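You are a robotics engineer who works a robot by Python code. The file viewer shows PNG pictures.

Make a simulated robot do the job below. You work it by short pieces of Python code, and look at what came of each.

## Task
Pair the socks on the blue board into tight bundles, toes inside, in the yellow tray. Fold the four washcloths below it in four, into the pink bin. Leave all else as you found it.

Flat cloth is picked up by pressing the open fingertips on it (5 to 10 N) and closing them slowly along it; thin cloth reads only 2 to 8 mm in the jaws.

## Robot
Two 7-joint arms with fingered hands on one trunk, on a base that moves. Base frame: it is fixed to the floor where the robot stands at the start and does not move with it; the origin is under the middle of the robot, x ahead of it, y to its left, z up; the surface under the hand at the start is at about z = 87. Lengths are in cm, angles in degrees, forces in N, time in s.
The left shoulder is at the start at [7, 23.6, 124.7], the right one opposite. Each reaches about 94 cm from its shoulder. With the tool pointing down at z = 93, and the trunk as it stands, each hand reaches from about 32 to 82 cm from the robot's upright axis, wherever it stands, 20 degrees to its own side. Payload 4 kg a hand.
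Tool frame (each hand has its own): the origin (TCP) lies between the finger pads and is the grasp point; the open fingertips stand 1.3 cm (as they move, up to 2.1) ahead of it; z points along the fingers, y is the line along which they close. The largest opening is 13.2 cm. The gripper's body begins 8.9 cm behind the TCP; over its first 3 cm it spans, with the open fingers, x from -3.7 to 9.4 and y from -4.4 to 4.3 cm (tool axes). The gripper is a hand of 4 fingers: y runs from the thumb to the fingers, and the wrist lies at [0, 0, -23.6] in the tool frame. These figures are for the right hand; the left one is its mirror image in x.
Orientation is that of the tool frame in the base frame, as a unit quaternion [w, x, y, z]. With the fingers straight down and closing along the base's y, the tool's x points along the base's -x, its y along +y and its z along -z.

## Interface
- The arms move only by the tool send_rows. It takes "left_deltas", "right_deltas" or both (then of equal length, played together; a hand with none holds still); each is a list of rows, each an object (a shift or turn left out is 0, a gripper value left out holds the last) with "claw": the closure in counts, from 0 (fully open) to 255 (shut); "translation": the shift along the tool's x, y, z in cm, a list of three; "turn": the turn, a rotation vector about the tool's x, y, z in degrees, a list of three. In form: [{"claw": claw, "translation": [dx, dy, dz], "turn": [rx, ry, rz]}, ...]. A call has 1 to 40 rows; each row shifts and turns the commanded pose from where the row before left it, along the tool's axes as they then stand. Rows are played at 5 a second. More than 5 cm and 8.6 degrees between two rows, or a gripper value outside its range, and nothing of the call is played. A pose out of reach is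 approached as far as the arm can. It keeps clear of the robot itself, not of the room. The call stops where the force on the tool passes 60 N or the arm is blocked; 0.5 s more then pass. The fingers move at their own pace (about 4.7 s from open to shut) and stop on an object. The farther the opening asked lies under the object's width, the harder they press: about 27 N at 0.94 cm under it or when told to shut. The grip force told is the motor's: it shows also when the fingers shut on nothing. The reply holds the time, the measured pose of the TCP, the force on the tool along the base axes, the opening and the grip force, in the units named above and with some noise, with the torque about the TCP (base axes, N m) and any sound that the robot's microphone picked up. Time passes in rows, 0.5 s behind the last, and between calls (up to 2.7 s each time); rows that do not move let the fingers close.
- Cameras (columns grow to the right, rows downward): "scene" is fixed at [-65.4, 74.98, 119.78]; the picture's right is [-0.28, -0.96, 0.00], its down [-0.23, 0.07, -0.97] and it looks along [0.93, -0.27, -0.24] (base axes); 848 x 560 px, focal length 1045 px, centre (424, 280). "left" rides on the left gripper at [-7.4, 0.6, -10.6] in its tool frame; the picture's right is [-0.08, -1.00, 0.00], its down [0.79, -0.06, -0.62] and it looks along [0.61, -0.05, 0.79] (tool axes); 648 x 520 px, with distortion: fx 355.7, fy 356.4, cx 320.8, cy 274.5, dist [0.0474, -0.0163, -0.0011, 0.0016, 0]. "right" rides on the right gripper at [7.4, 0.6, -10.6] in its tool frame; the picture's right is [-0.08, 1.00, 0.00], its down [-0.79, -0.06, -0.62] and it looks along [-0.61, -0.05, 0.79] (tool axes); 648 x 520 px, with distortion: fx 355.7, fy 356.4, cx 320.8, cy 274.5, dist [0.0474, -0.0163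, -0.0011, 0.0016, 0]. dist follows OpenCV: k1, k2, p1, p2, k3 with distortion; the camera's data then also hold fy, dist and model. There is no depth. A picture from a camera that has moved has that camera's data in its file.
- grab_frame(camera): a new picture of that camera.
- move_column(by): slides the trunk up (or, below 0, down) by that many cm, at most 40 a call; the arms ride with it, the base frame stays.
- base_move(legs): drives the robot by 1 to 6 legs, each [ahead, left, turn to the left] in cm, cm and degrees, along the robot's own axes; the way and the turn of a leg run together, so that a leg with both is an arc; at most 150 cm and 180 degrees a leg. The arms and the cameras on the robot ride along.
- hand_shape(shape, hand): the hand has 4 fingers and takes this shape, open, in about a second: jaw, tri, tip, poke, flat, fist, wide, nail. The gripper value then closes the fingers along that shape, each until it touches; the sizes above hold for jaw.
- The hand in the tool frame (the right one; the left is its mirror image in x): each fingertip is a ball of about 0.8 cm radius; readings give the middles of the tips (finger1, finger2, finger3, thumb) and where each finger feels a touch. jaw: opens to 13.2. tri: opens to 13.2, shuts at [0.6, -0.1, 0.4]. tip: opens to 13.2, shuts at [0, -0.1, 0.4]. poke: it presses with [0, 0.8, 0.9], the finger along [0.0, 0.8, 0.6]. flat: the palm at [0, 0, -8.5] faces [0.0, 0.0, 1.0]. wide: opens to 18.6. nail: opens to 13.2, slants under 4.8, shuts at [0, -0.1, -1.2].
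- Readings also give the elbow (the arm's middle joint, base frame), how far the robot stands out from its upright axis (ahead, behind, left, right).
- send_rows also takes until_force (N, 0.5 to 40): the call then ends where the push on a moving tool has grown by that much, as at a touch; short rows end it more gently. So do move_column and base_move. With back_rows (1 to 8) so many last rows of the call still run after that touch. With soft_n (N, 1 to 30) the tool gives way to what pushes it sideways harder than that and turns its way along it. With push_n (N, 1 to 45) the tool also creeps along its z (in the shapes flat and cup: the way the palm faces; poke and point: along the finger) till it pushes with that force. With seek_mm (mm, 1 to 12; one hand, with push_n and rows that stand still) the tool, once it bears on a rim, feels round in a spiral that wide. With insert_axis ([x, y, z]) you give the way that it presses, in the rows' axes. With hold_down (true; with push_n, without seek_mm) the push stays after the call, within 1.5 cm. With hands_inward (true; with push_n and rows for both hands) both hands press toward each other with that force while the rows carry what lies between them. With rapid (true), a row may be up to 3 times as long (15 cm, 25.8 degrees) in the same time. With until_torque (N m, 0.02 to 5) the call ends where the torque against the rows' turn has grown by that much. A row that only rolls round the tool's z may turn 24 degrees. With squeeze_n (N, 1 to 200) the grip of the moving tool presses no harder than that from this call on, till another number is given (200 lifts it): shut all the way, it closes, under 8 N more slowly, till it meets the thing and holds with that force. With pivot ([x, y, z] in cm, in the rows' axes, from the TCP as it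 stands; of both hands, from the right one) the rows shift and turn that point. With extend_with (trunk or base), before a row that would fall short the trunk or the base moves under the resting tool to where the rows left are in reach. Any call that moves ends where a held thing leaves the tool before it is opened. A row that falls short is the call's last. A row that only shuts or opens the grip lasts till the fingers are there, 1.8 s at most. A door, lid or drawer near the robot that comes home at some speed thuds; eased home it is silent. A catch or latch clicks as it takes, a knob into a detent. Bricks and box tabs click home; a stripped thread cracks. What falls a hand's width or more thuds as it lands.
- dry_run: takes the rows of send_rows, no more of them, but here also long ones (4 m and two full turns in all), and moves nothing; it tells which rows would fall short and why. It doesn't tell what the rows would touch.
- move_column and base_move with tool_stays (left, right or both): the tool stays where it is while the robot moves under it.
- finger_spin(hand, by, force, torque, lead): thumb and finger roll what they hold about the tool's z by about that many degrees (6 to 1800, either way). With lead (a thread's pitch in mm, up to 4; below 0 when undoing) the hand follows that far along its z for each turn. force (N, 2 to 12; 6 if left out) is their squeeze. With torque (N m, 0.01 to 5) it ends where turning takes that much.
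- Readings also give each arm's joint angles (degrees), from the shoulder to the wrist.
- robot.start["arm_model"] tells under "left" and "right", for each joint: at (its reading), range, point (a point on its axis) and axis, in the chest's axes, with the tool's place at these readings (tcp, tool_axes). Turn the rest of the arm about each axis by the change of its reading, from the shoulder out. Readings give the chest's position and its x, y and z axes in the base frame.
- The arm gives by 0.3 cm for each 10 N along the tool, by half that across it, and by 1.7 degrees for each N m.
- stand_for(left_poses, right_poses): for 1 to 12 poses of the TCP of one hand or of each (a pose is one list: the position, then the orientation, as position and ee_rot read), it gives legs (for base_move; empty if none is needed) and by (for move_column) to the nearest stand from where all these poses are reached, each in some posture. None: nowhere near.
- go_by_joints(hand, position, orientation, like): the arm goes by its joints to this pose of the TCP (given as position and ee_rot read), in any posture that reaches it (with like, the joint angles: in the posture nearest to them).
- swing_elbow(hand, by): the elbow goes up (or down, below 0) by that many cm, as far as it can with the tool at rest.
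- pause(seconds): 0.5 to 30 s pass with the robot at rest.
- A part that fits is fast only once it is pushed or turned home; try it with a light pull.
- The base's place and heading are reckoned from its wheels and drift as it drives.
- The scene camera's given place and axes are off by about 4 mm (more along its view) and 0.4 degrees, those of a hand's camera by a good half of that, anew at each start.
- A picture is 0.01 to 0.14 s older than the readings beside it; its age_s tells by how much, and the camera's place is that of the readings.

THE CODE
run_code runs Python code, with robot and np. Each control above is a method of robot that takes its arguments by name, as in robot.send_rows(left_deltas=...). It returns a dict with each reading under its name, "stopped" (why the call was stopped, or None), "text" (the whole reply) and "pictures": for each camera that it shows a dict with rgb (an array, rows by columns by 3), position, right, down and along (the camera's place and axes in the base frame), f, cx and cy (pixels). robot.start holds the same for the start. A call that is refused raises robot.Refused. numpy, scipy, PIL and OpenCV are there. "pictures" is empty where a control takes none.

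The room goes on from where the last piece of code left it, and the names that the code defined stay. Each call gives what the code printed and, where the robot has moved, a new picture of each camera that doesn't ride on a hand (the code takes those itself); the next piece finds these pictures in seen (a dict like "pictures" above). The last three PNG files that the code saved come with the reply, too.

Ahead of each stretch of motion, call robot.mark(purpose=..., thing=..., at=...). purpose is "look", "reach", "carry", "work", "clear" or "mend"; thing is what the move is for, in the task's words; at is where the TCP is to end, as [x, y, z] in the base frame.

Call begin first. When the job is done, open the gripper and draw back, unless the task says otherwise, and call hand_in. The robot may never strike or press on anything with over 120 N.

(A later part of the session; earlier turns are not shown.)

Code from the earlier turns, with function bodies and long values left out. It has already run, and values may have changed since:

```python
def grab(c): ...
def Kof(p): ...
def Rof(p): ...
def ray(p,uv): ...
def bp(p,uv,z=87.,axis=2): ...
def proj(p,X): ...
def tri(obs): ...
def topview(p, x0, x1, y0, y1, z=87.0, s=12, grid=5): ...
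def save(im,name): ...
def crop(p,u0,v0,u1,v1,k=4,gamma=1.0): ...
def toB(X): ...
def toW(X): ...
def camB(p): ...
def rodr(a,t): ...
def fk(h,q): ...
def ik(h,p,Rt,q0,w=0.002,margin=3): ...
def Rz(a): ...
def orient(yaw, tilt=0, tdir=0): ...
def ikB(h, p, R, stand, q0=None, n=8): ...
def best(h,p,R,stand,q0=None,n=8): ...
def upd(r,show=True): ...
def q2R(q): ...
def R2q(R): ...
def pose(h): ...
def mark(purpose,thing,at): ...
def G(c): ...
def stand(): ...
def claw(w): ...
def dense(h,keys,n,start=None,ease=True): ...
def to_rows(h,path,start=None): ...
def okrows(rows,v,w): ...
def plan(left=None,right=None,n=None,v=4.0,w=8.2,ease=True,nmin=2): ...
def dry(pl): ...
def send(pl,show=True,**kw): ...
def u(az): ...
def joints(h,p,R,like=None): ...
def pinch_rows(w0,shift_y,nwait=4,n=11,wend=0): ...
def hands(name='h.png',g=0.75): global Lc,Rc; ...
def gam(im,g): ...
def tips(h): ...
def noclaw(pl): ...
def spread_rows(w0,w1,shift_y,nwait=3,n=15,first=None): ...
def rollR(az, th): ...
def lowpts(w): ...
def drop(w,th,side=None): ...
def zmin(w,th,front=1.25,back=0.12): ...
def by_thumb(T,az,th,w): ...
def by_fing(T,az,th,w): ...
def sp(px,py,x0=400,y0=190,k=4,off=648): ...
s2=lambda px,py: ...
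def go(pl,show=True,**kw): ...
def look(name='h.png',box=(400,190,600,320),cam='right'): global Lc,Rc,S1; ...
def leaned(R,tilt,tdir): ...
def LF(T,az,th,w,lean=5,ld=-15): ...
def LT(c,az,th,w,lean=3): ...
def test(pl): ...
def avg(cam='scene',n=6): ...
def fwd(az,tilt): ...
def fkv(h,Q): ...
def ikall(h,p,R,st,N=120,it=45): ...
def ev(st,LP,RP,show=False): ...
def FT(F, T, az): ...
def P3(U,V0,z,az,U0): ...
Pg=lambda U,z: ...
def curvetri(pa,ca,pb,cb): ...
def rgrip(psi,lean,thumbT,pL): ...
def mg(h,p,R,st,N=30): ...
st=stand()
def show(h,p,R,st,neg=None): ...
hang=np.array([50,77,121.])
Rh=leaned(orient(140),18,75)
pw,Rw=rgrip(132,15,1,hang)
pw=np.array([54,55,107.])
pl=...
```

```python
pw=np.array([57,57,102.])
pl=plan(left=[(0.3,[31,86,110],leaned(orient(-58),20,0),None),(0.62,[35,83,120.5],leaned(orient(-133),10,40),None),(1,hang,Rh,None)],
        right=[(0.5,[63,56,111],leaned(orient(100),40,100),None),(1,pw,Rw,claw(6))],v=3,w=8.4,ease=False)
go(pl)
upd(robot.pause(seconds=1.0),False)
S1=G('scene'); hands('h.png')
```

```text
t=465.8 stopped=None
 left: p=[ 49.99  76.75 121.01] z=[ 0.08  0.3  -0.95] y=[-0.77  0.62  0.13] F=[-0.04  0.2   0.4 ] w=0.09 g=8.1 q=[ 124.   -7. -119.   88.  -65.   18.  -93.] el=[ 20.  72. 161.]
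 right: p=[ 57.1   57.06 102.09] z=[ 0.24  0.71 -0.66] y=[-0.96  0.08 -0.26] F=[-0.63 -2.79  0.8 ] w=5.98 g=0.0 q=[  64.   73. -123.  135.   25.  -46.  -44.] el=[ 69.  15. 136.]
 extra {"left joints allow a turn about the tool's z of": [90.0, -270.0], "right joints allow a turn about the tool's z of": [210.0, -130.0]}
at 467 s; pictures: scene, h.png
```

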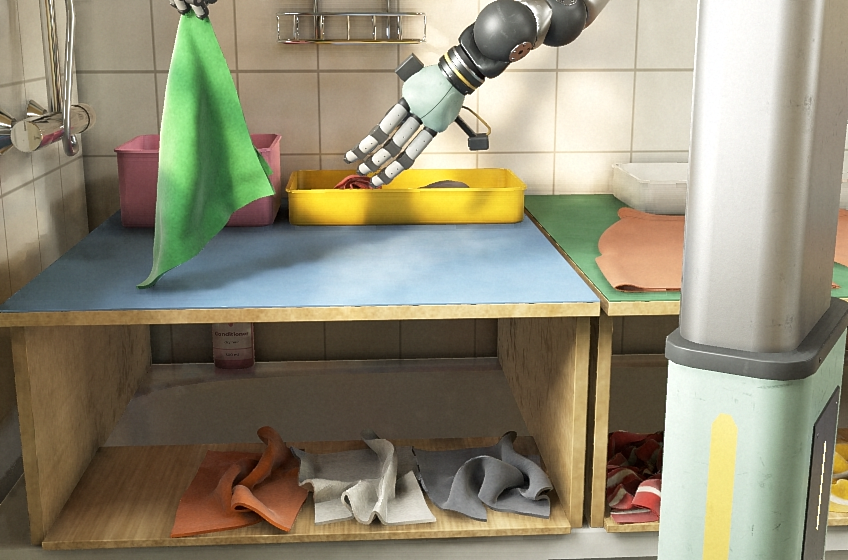

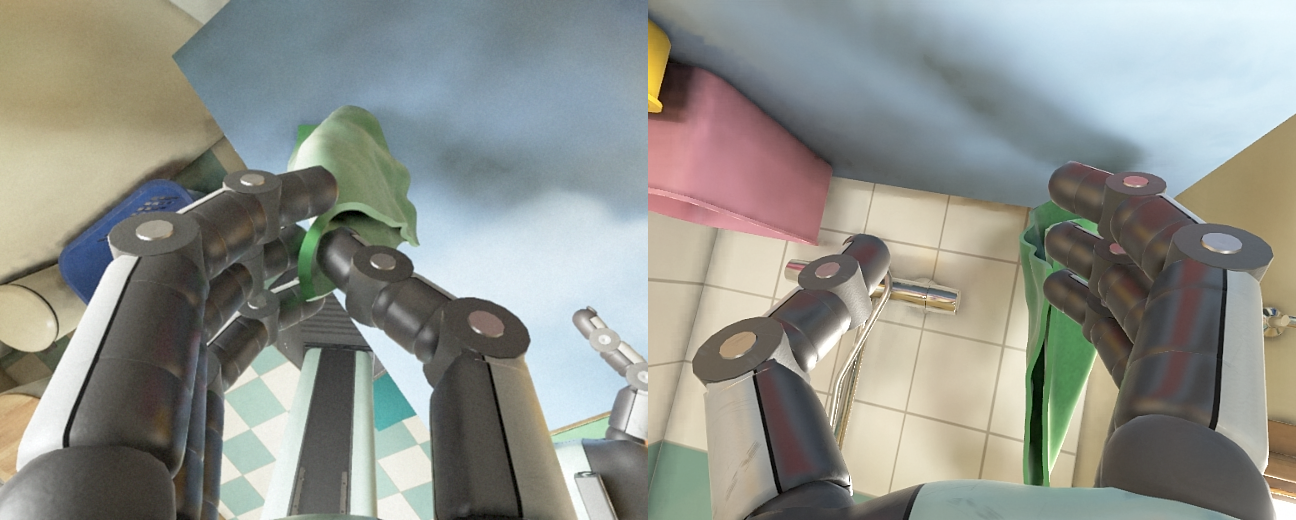

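```python
S1=avg(n=3);Lc=avg('left',2);Rc=avg('right',2)
save(crop(S1,125,0,305,300,4,0.8),'c.png'); save(np.hstack([crop(Lc,270,80,450,320,4,0.8),crop(Rc,330,170,510,410,4,0.7)]),'a.png')
print(Lc['position'],Rc['position'])
```

```text
[ 53.34  79.32 133.27] [ 54.99  44.42 103.72]
at 470 s; pictures: c.png, a.png
```

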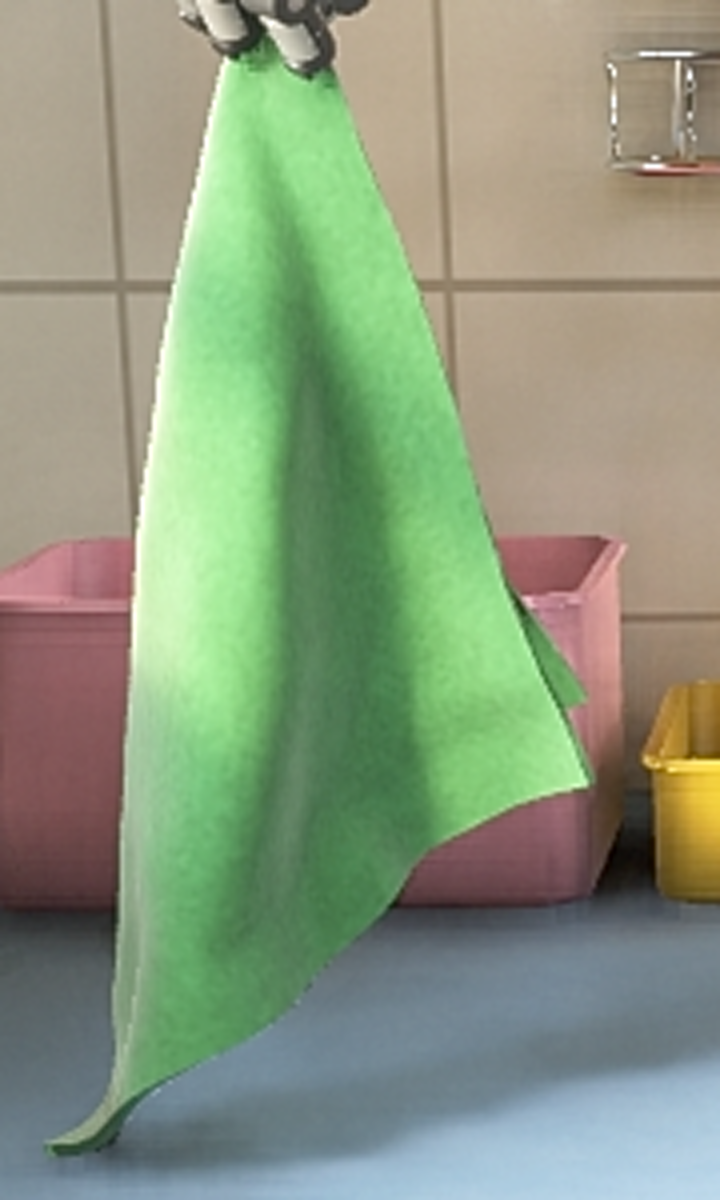

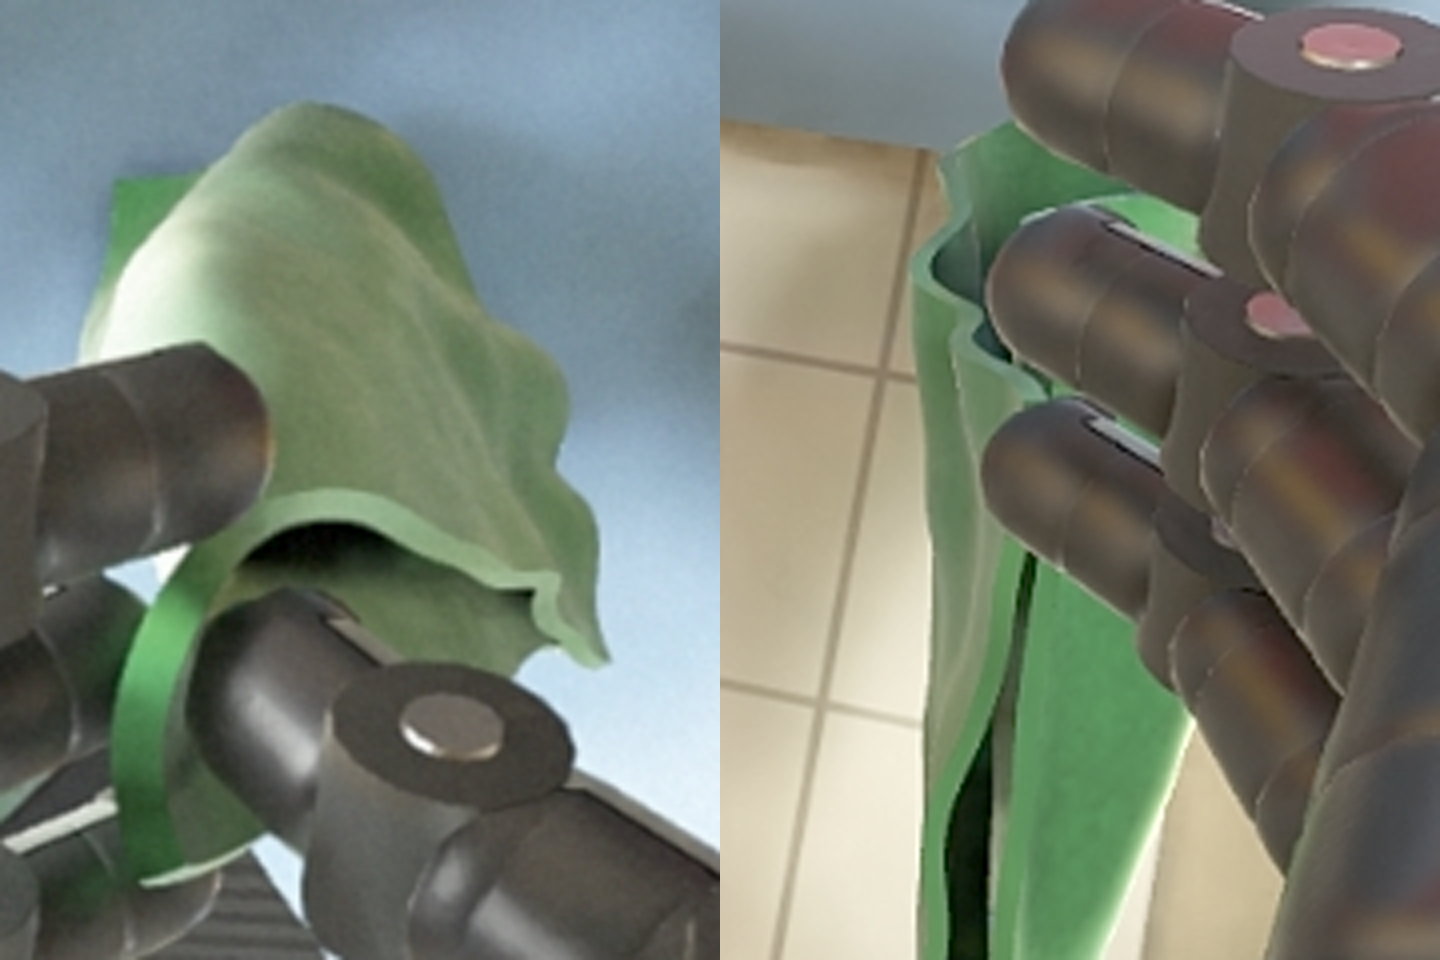

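```python
print('B',tri([(Lc,(422.5,245)),(S1,(271.3,176))]), 'D',bp(S1,(273.5,196),48.5,0))
for P in ([52,77,121],[58,74,121],[55,80,120]):
  for yaw,lean,ld in [(140,35,110),(120,35,95),(120,42,90),(105,40,85),(120,42,70),(140,42,80)]:
    R=leaned(orient(yaw),lean,ld)
    ok,t=test(plan(left=[(1,P,R,None)],v=2,w=5))
    M,Q,El=ikall('left',P,R,st,50,32)
    print(P,yaw,lean,ld,ok,(int(M[0]),Q[0].round().astype(int)) if len(M) else None)
```

```text
B (array([ 52.92,  69.04, 100.93]), [0.6387666325480091, 0.6387666325480017]) D [48.5  69.13 98.88]
[52, 77, 121] 140 35 110 False None
[52, 77, 121] 120 35 95 False None
[52, 77, 121] 120 42 90 False None
[52, 77, 121] 105 40 85 True (0, array([ 117,  -20, -116,   79,  -84,   -1, -125]))
[52, 77, 121] 120 42 70 True (5, array([ 126,  -18, -124,   95,  -67,   -3,  -96]))
[52, 77, 121] 140 42 80 True (1, array([ 117,  -18, -116,   84,  -83,   -5,  -86]))
[58, 74, 121] 140 35 110 False None
[58, 74, 121] 120 35 95 False None
[58, 74, 121] 120 42 90 False None
[58, 74, 121] 105 40 85 False None
[58, 74, 121] 120 42 70 False (3, array([  52,  -11,  -60,   88,   -3, -112,  124]))
[58, 74, 121] 140 42 80 False None
[55, 80, 120] 140 35 110 False None
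[55, 80, 120] 120 35 95 False None
[55, 80, 120] 120 42 90 False None
[55, 80, 120] 105 40 85 True (0, array([ 111,  -22, -117,   66,  -84,   -4, -135]))
[55, 80, 120] 120 42 70 True (6, array([  50,   -4,  -57,   92,    1, -109,  117]))
[55, 80, 120] 140 42 80 True (1, array([  52,   -7,  -56,   86,   -5, -113,  140]))
at 470 s; pictures: scene
```

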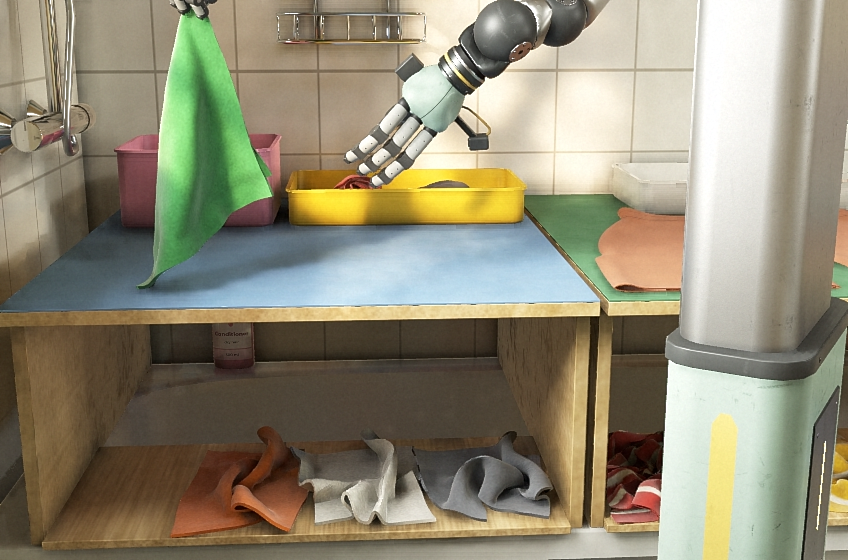

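```python
mark('work','green washcloth',[52,78,121.5])
pl=plan(left=[(1,[52,78,121.5],leaned(orient(118),43,68),None)],v=2,w=3.5)
go(pl)
upd(robot.pause(seconds=1.0),False)
S1=avg(n=2);Lc=G('left');Rc=G('right')
save(crop(S1,110,0,330,300,3,0.8),'c.png'); save(gam(np.hstack([Lc['rgb'],Rc['rgb']]),0.75),'a.png')
```

```text
t=473.2 stopped=None
 left: p=[ 52.02  78.07 121.57] z=[ 0.26  0.64 -0.73] y=[-0.53  0.72  0.44] F=[0.  0.  0.4] w=0.09 g=8.1 q=[ 126.  -15. -122.   97.  -68.   -6.  -98.] el=[ 23.  68. 161.]
 right: p=[ 57.02  57.08 102.05] z=[ 0.24  0.71 -0.66] y=[-0.96  0.08 -0.26] F=[-0.93 -2.35  0.6 ] w=5.98 g=0.0 q=[  64.   73. -123.  135.   25.  -46.  -44.] el=[ 69.  15. 136.]
 extra {"left joints allow a turn about the tool's z of": [30.0, -270.0]}
at 474 s; pictures: scene, c.png, a.png
```

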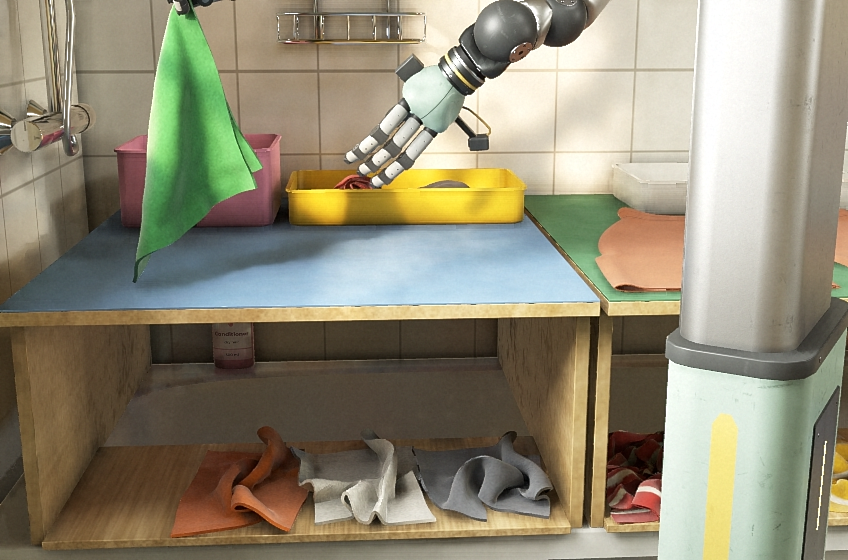

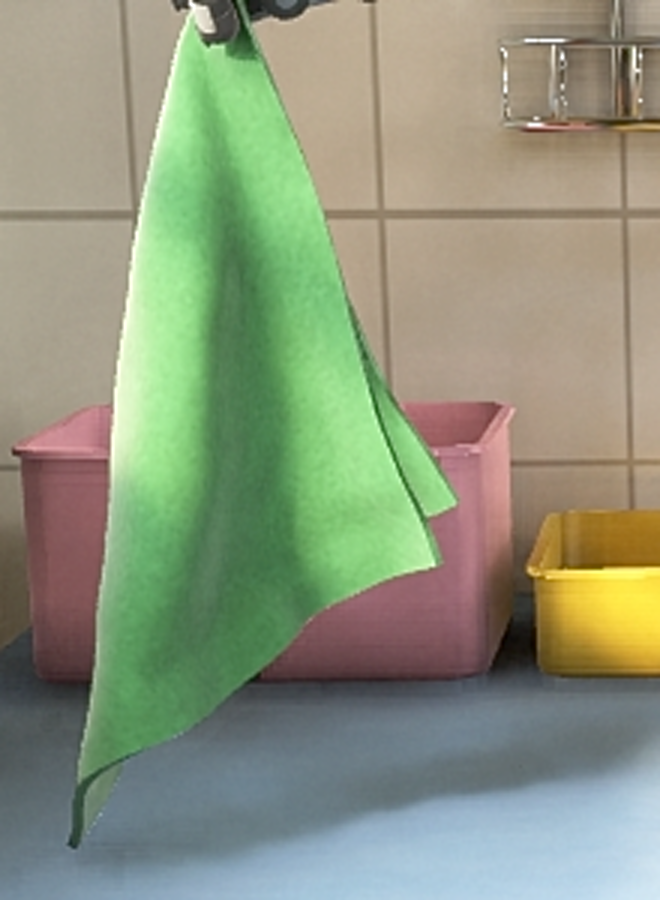

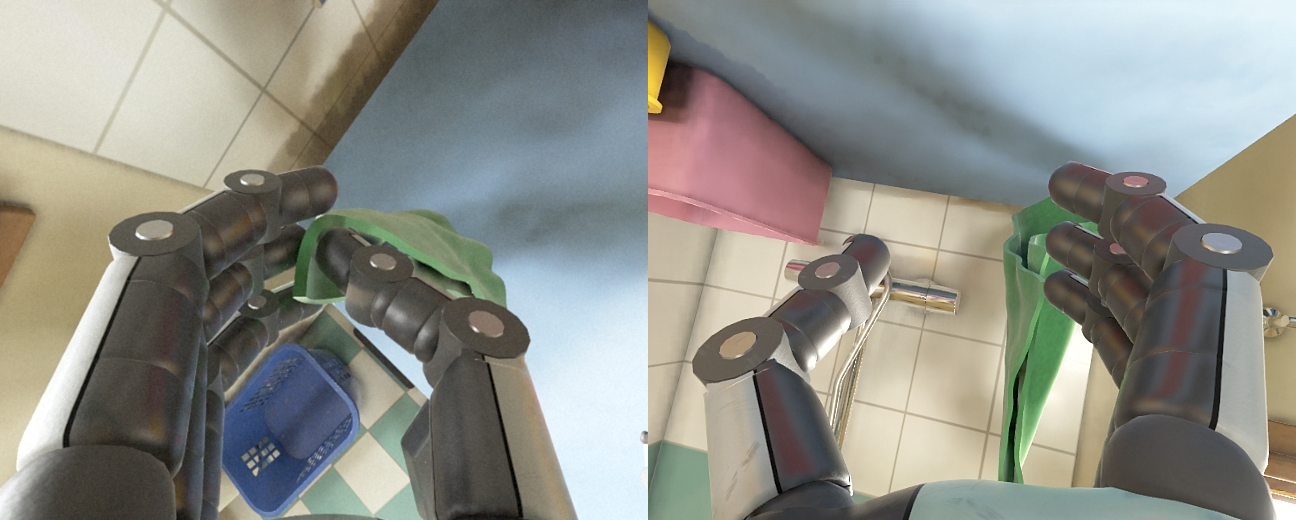

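```python
pl=plan(left=[(1,[52,77,121.5],leaned(orient(150),28,0),None)],v=2,w=4.5)
go(pl)
upd(robot.pause(seconds=1.0),False)
S1=avg(n=2);Lc=G('left');Rc=G('right')
save(crop(S1,110,0,330,300,3,0.8),'c.png'); save(gam(np.hstack([Lc['rgb'],Rc['rgb']]),0.75),'a.png')
```

```text
t=478.2 stopped=None
 left: p=[ 51.94  77.01 121.45] z=[ 0.46 -0.   -0.89] y=[-0.77  0.5  -0.4 ] F=[0.1  0.02 0.8 ] w=0.06 g=7.9 q=[ 113.   18. -110.   99.  -49.    6.  -89.] el=[ 10.  83. 155.]
 right: p=[ 57.03  57.07 102.04] z=[ 0.23  0.71 -0.66] y=[-0.96  0.08 -0.25] F=[-0.81 -2.42  0.5 ] w=5.98 g=0.1 q=[  64.   73. -123.  135.   25.  -46.  -44.] el=[ 69.  15. 136.]
 extra {"left joints allow a turn about the tool's z of": [100.0, -270.0]}
at 479 s; pictures: scene, c.png, a.png
```

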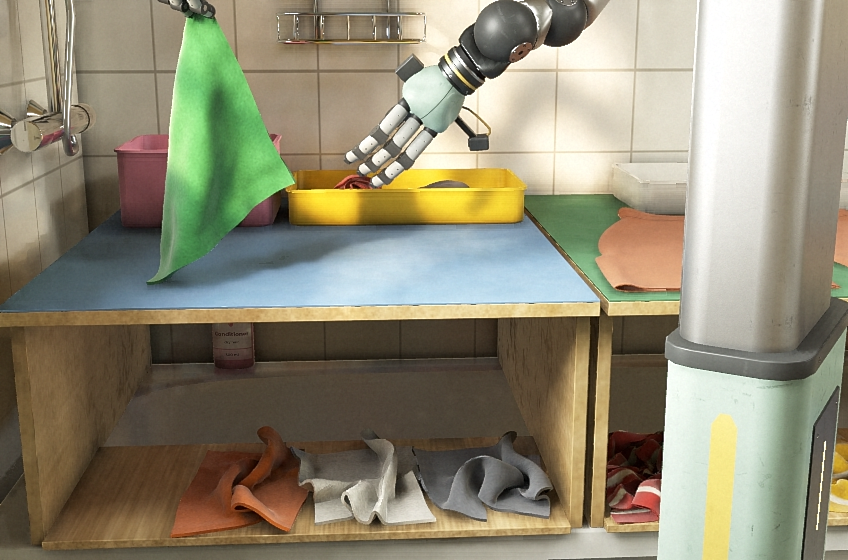

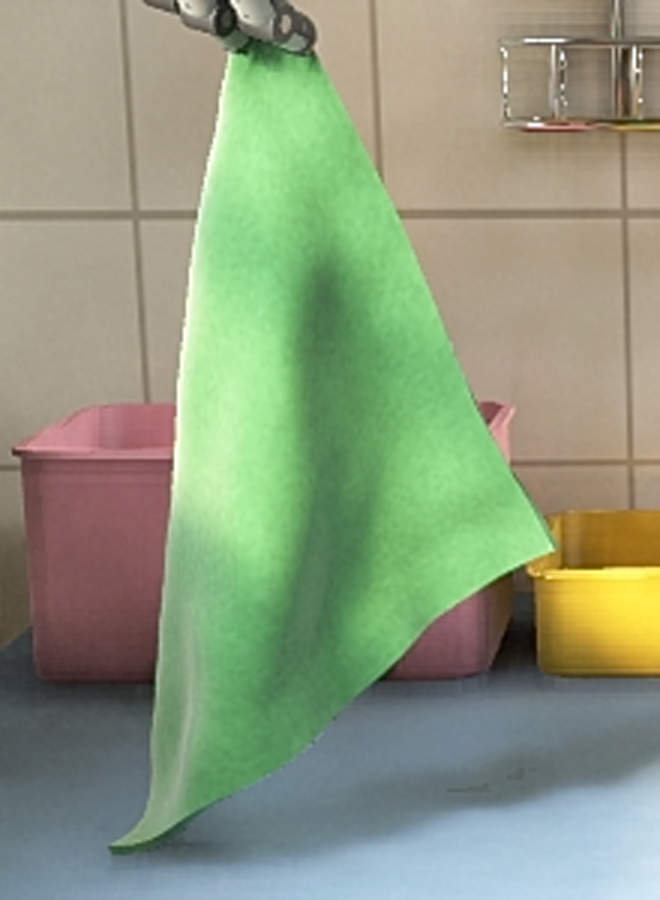

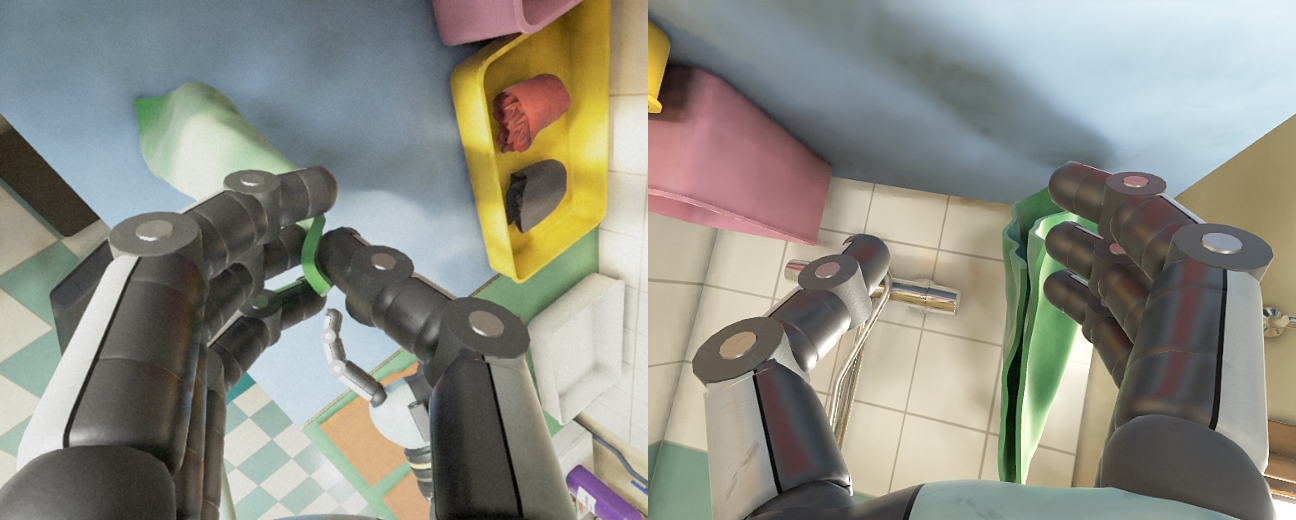

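```python
Rc=avg('right',3); Lc=avg('left',2)
save(crop(Rc,330,180,450,400,5,0.65),'a.png'); save(crop(Lc,250,170,400,330,5,0.65),'l.png')
```

```text
at 479 s; pictures: a.png, l.png
```

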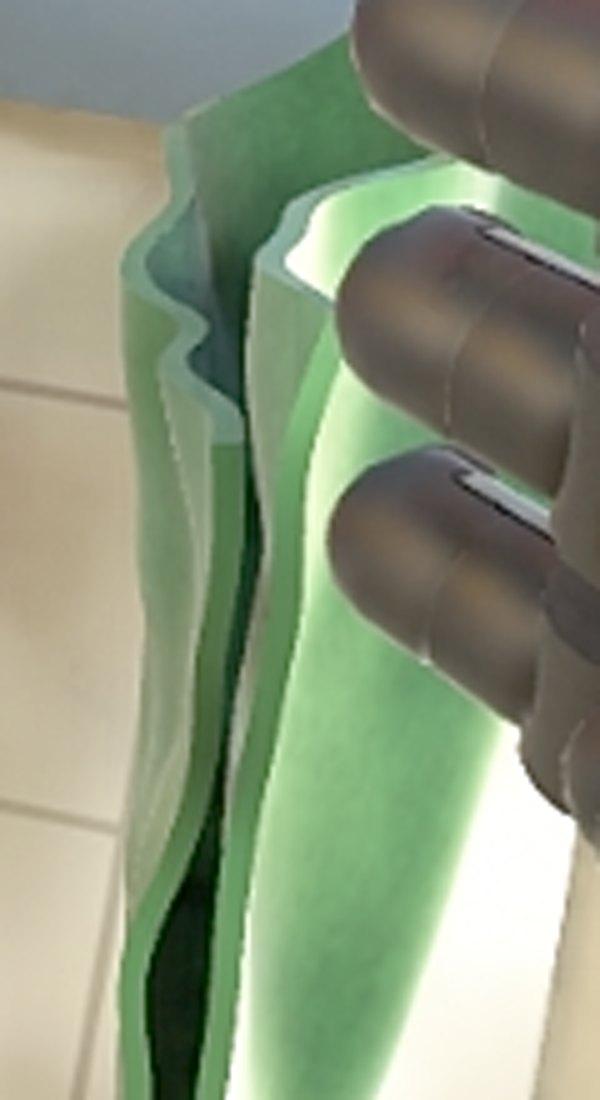

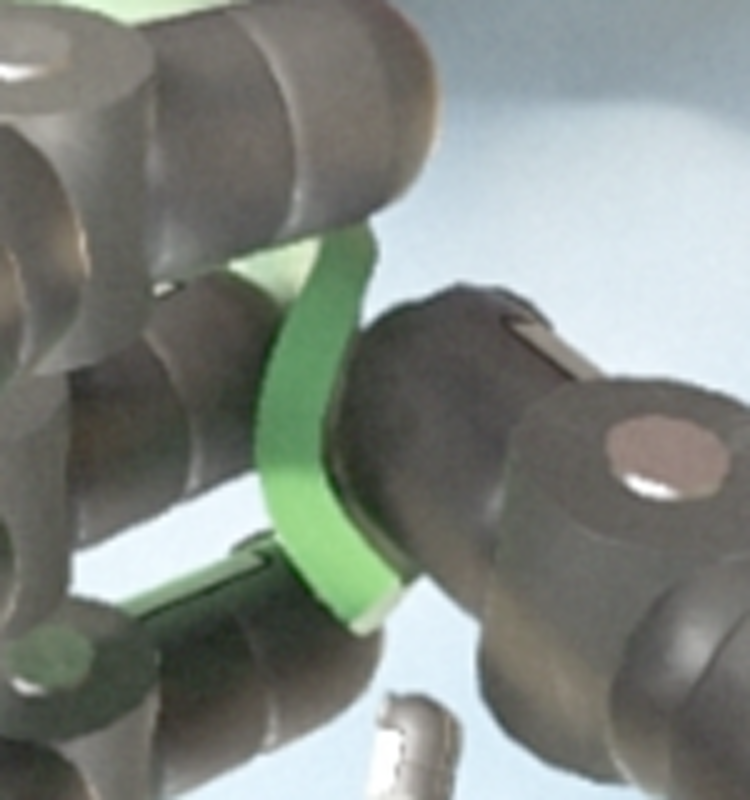

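```python
S1=avg(n=3)
D=tri([(Rc,(397,242)),(S1,(294.5,183))]); print(D,np.linalg.norm(D[0]-pose('left')[0]))
ca=[(330+x/5,180+y/5) for x,y in [(335,310),(305,410),(288,520),(280,630),(255,750),(228,950),(215,1090)]]
cb=[(110+x/3,y/3) for x,y in [(555,548),(520,485),(485,420),(440,320),(400,215),(350,110),(320,60)]]
print(curvetri(Rc,ca,S1,cb))
ca=[(330+x/5,180+y/5) for x,y in [(335,310),(300,285),(268,262),(295,220),(340,185),(440,160)]]
cb=[(110+x/3,y/3) for x,y in [(555,550),(500,575),(450,610),(400,660),(330,730),(250,790),(190,822)]]
print(curvetri(Rc,ca,S1,cb))
for V in (66,67,68,69,70): print(V,bp(Rc,(375.6,268),V,1),np.linalg.norm(bp(Rc,(375.6,268),V,1)-pose('left')[0]),proj(S1,bp(Rc,(375.6,268),V,1)))
Rc0=Rc
```

```text
(array([54.18, 66.78, 99.4 ]), [0.21251699170036317, 0.2125169917003519]) 24.466272693341008
[[ 54.15  66.65  99.21   3.56]
 [ 54.26  67.17 100.43   0.24]
 [ 54.19  67.87 101.78   0.23]
 [ 54.01  68.53 103.18   0.1 ]
 [ 54.01  69.36 104.83   0.14]
 [ 53.82  70.52 107.71   0.24]
 [ 53.61  71.33 109.81   0.31]]
[[54.09 68.31 98.87  0.14]
 [54.59 69.11 98.45  0.18]
 [55.08 69.6  98.1   0.06]
 [54.81 71.1  97.07  0.17]
 [54.24 72.2  96.15  0.13]
 [52.73 73.35 95.18  0.13]]
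66 [ 55.13  66.   101.12] 23.395074490433252 [300.92 170.19]
67 [ 55.13  67.   101.  ] 23.04744840097519 [293.14 171.18]
68 [ 55.14  68.   100.88] 22.739141568986557 [285.35 172.17]
69 [ 55.15  69.   100.76] 22.47177240249011 [277.56 173.15]
70 [ 55.16  70.   100.64] 22.246816955248363 [269.77 174.14]
at 479 s; pictures: none, as the robot has not moved
```

```python
Dc=np.array([54.17,66.72,99.35]);e1=np.array([0,0.48,0.877]);e2=np.array([0,0.877,-0.48]);nU=np.array([1.,0,0])
Rg=np.c_[np.cross(-nU,e2),-nU,e2]
def thumb_at(T,R,w): return np.array(T)-R@np.array([0,-(w/2+0.95),0.4]),R,claw(w)
T0=Dc+1.3*e1-2.2*e2+1.2*nU
mark('reach','green washcloth',Dc+1.5*e1+2*e2)
go(plan(right=[(1,*thumb_at(T0,Rg,4))],v=2,w=4,nmin=7),squeeze_n=12)
print(tips('right'))
Rc=avg('right',2);S1=G('scene')
save(gam(Rc['rgb'],0.7),'a.png');save(crop(S1,220,100,400,240,5,0.8),'c.png')
```

```text
t=481.5 stopped=None
 left: p=[ 51.92  77.03 121.49] z=[ 0.47 -0.   -0.89] y=[-0.76  0.5  -0.4 ] F=[ 0.22 -0.06  0.7 ] w=0.06 g=8.1 q=[ 113.   18. -110.   99.  -49.    6.  -89.] el=[ 10.  83. 155.]
 right: p=[ 52.4   65.07 101.67] z=[-0.    0.88 -0.48] y=[-1. -0. -0.] F=[-0.83 -2.33  0.5 ] w=4.0 g=0.0 q=[  59.   64. -119.  124.   30.  -26.  -34.] el=[ 69.  20. 132.]
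 extra {"right joints allow a turn about the tool's z of": [210.0, -140.0]}
[[ 49.54  64.38  99.38]
 [ 49.51  65.61 101.42]
 [ 49.51  66.65 103.42]
 [ 55.27  65.41 101.48]]
at 481 s; pictures: scene, a.png, c.png
```

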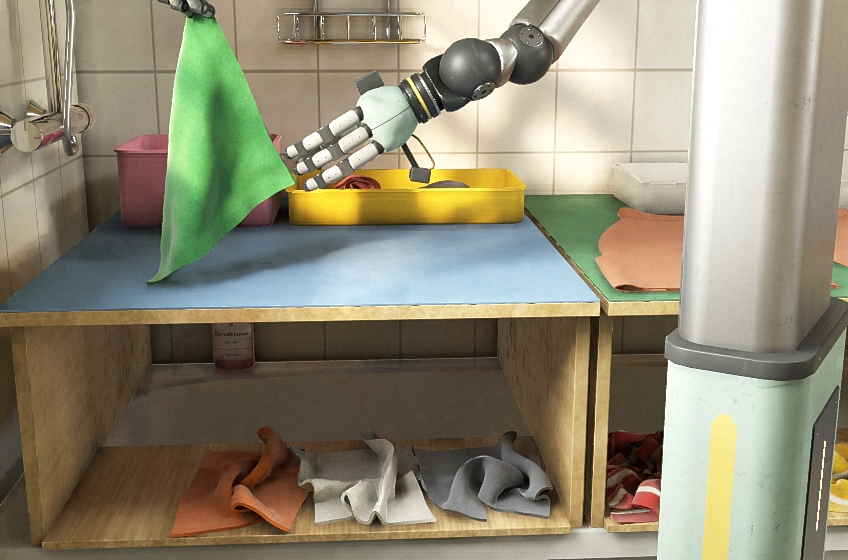

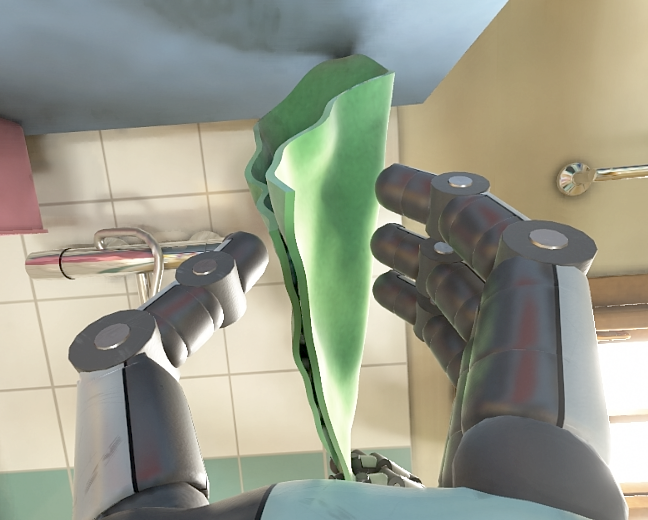

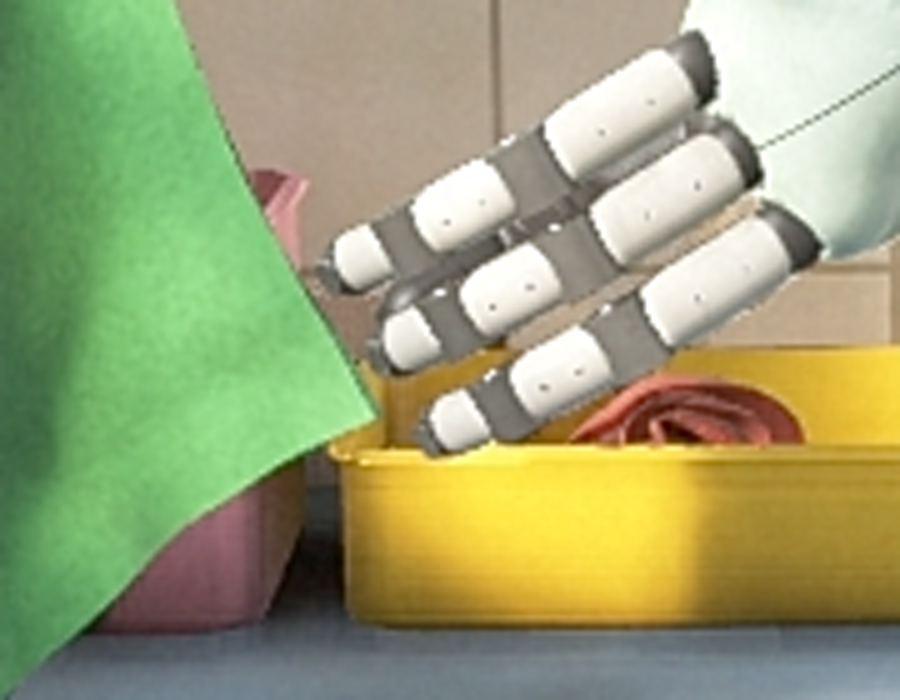

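```python
save(crop(Rc,220,100,340,300,6,0.7),'a.png')
print(proj(S1,tips('right')),proj(Rc,tips('right')))
print('D',tri([(Rc0,(395,241)),(Rc,(290,191))]),tri([(S1,(295.6,183)),(Rc,(290,191))]))
print('B',tri([(Rc0,(375.6,268)),(Rc,(272,221))]))
```

```text
[[312.46 190.26]
 [302.07 174.  ]
 [293.12 157.93]
 [305.47 167.15]] [[403.29 180.98]
 [398.9  240.93]
 [395.83 288.01]
 [244.91 252.77]]
D (array([54.03, 69.18, 98.87]), [0.2750482941774493, 0.2750482941774312]) (array([53.57, 66.64, 99.48]), [0.21618390034591278, 0.2161839003458888])
B (array([ 55.19,  71.5 , 100.43]), [0.03868199582774799, 0.038681995827756464])
at 481 s; pictures: a.png
```

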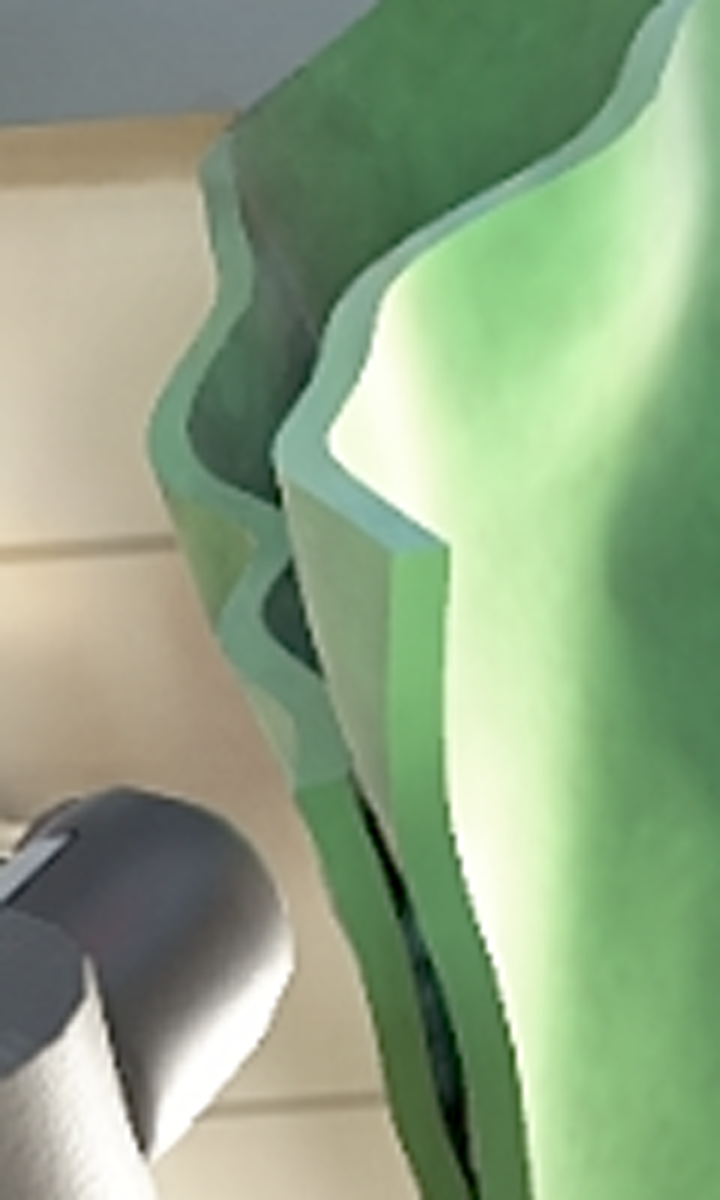

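```python
Dc=np.array([53.55,66.25,98.95])
k=[(0.4,*thumb_at(Dc+1.4*e1-0.2*e2+1.3*nU,Rg,3.3)),(0.7,*thumb_at(Dc+1.4*e1+1.1*e2+0.6*nU,Rg,2.8)),(1,*thumb_at(Dc+1.55*e1+2.2*e2+0.0*nU,Rg,2.4))]
go(plan(right=k,n=10),show=False)
Rc=G('right');S1=G('scene')
save(crop(Rc,170,90,470,390,3,0.7),'a.png');save(crop(S1,220,100,400,240,5,0.8),'c.png')
```

```text
at 484 s; pictures: scene, a.png, c.png
```

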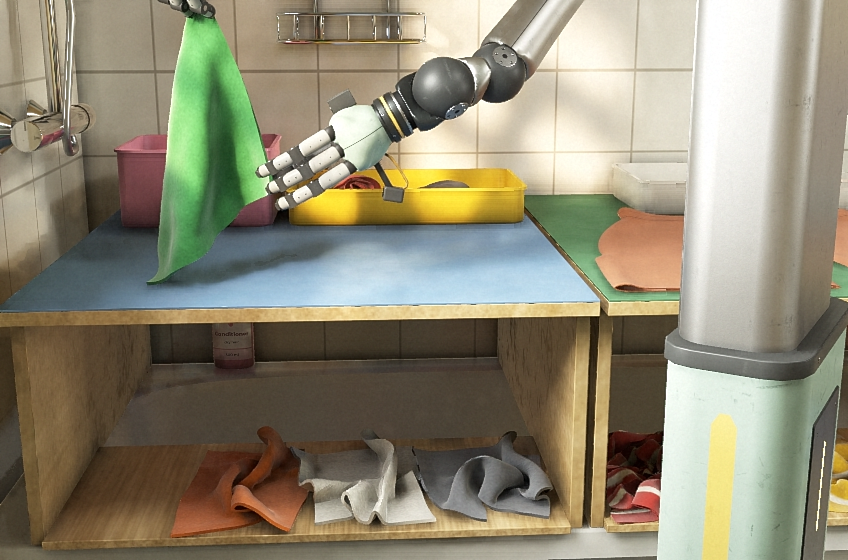

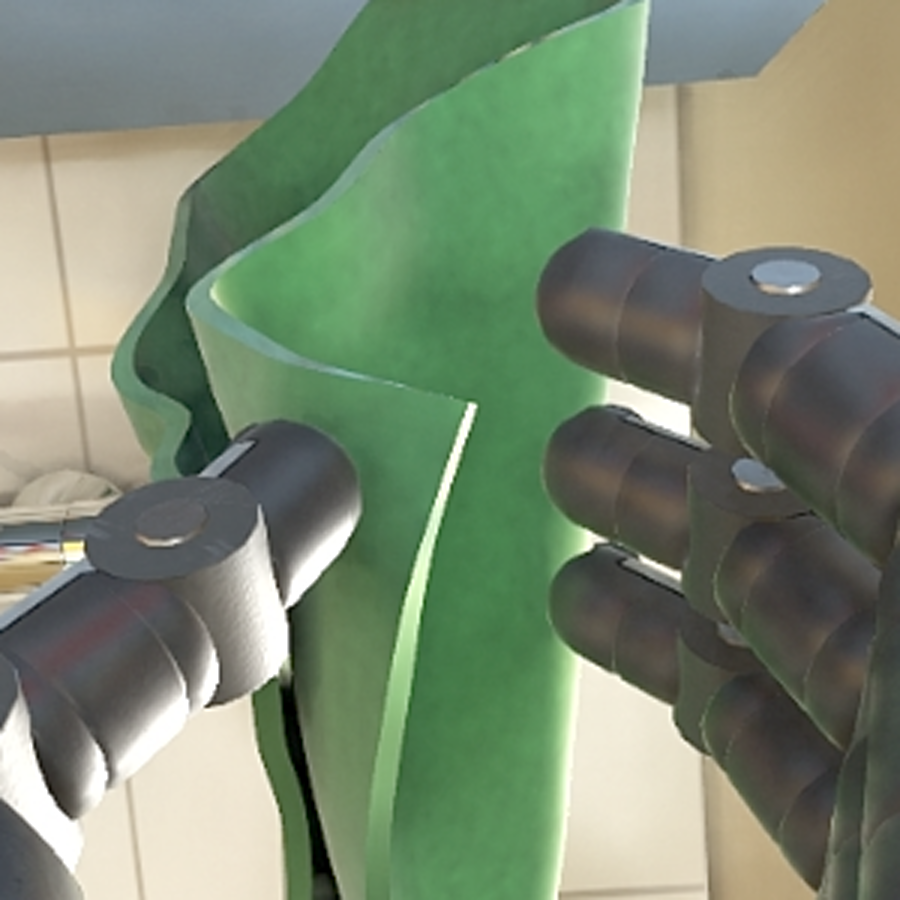

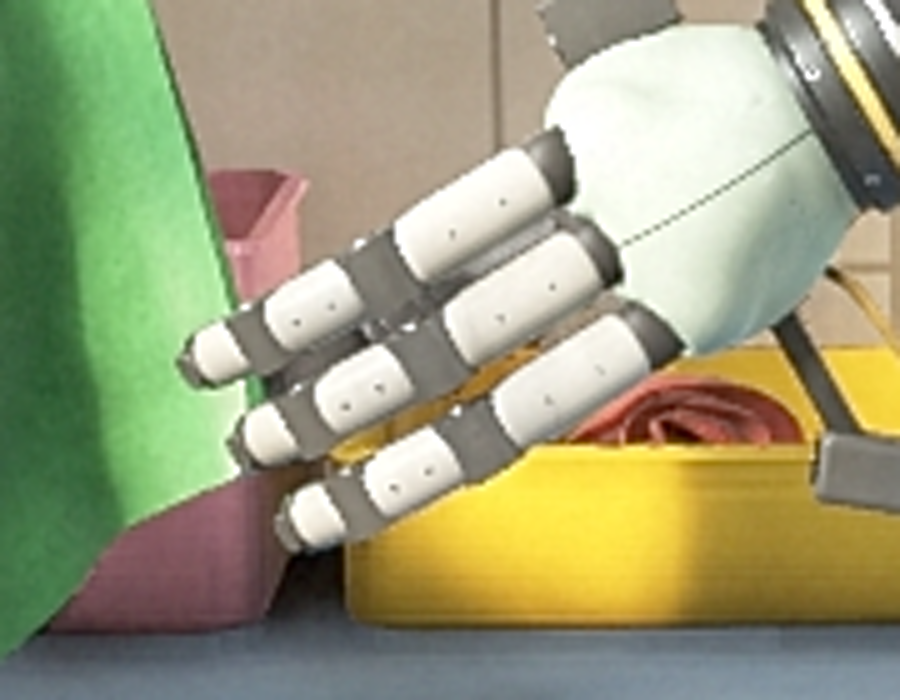

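```python
T=tips('right')[3].copy()
for yw in (-45,-38,-30):
    Q=Rz(yw)
    k=[(0.5,*thumb_at(T,Rz(yw/2)@Rg,3.0)),(1,*thumb_at(T+0.2*e1,Q@Rg,2.6))]
    pl=plan(right=k,v=2,w=5.5,nmin=8); ok,t=test(pl); print(yw,ok,t)
    if ok: break
go(pl)
Rc=G('right');S1=G('scene')
save(crop(Rc,170,90,470,390,3,0.7),'a.png');save(crop(S1,220,100,400,240,5,0.8),'c.png')
```

```text
-45 True every row is in reach
t=486.8 stopped=None
 left: p=[ 51.82  77.07 121.49] z=[ 0.47 -0.01 -0.88] y=[-0.76  0.5  -0.41] F=[0.17 0.14 0.9 ] w=0.06 g=8.3 q=[ 113.   18. -110.   99.  -49.    6.  -89.] el=[ 10.  83. 155.]
 right: p=[51.51 70.44 99.68] z=[ 0.62  0.62 -0.48] y=[-0.71  0.7  -0.  ] F=[-0.71 -3.83  0.1 ] w=2.64 g=0.0 q=[ 13.  19. -73. 107.  84. -47. -92.] el=[ 48.  28. 110.]
 extra {"right joints allow a turn about the tool's z of": [280.0, -80.0]}
at 487 s; pictures: scene, a.png, c.png
```

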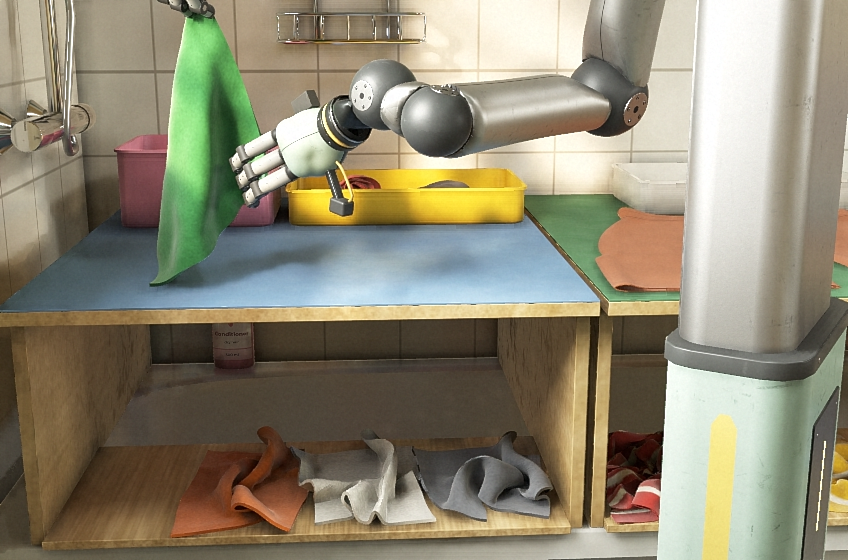

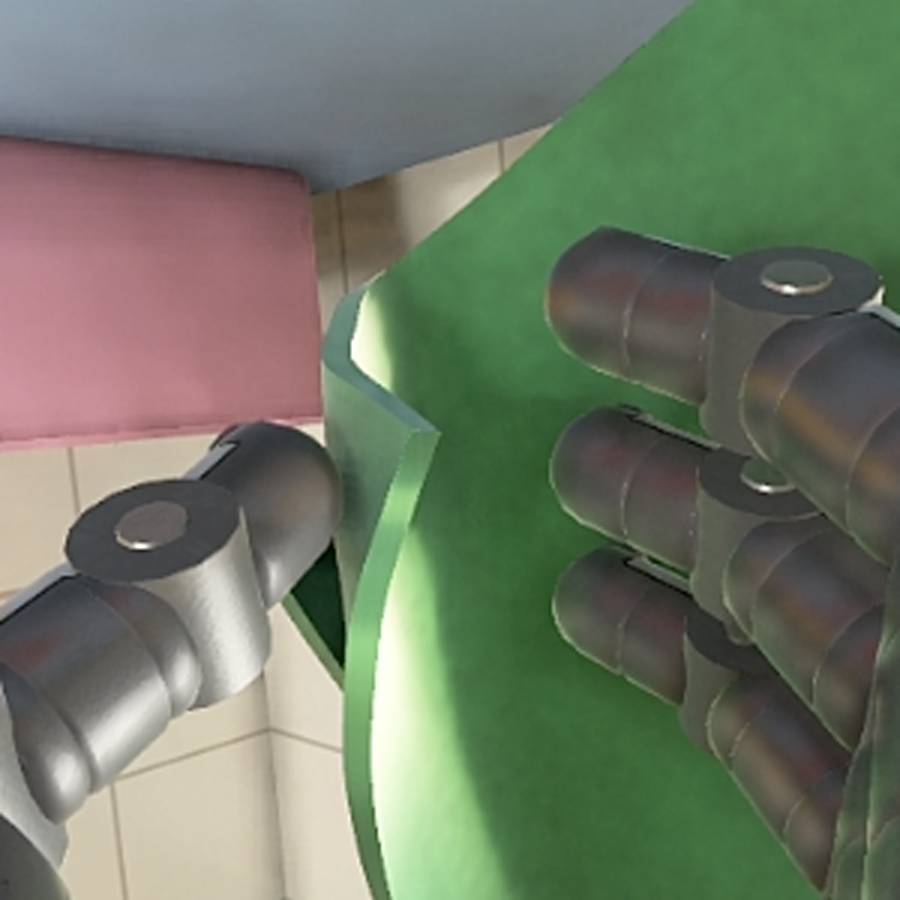

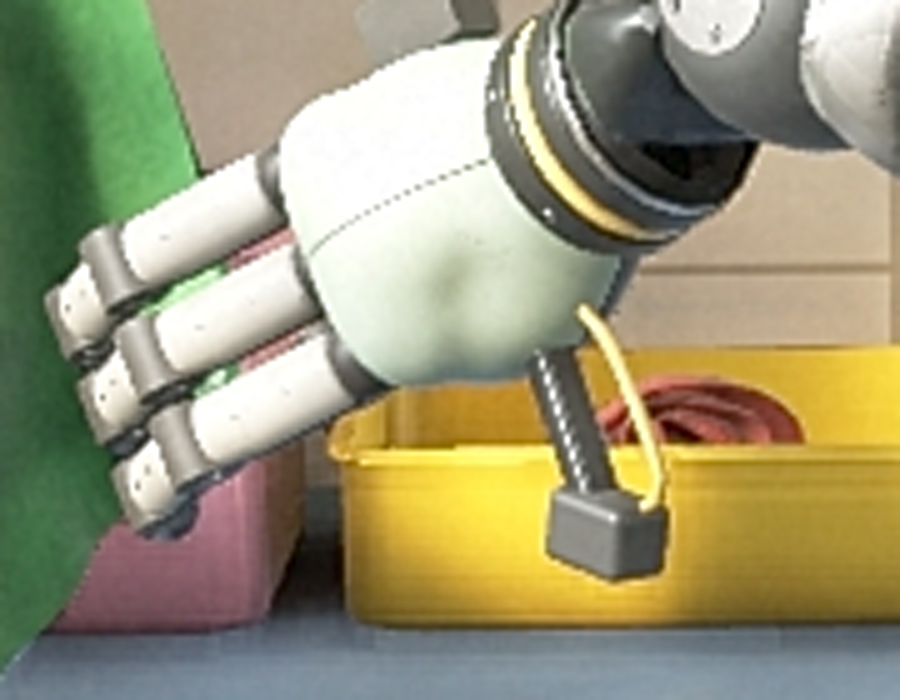

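```python
T=tips('right')[3].copy()
p,R,c=thumb_at(T+0.15*e1,Rz(-41)@Rg,0.3)
pl=plan(right=[(1,p,R,255)],n=6,ease=False); pl['right_deltas']+=[{}]*2
go(pl,squeeze_n=8)
Rc=G('right');S1=G('scene')
save(crop(Rc,170,90,470,390,3,0.7),'a.png')
```

```text
t=490.0 stopped=None
 left: p=[ 51.85  77.07 121.48] z=[ 0.47 -0.01 -0.88] y=[-0.76  0.5  -0.41] F=[0.29 0.06 0.7 ] w=0.06 g=7.9 q=[ 113.   18. -110.   99.  -49.    6.  -89.] el=[ 10.  83. 155.]
 right: p=[52.19 69.56 99.79] z=[ 0.58  0.66 -0.48] y=[-0.75  0.66 -0.  ] F=[-0.5  -3.38 -0.1 ] w=0.0 g=8.1 q=[  4.  20. -62. 112.  71. -43. -91.] el=[ 47.  23. 110.]
 extra {'left_mean force': [0.24, -0.09, 0.66], 'right_mean force': [-1.25, -3.33, -0.1], "right joints allow a turn about the tool's z of": [220.0, -90.0]}
at 490 s; pictures: scene, a.png
```

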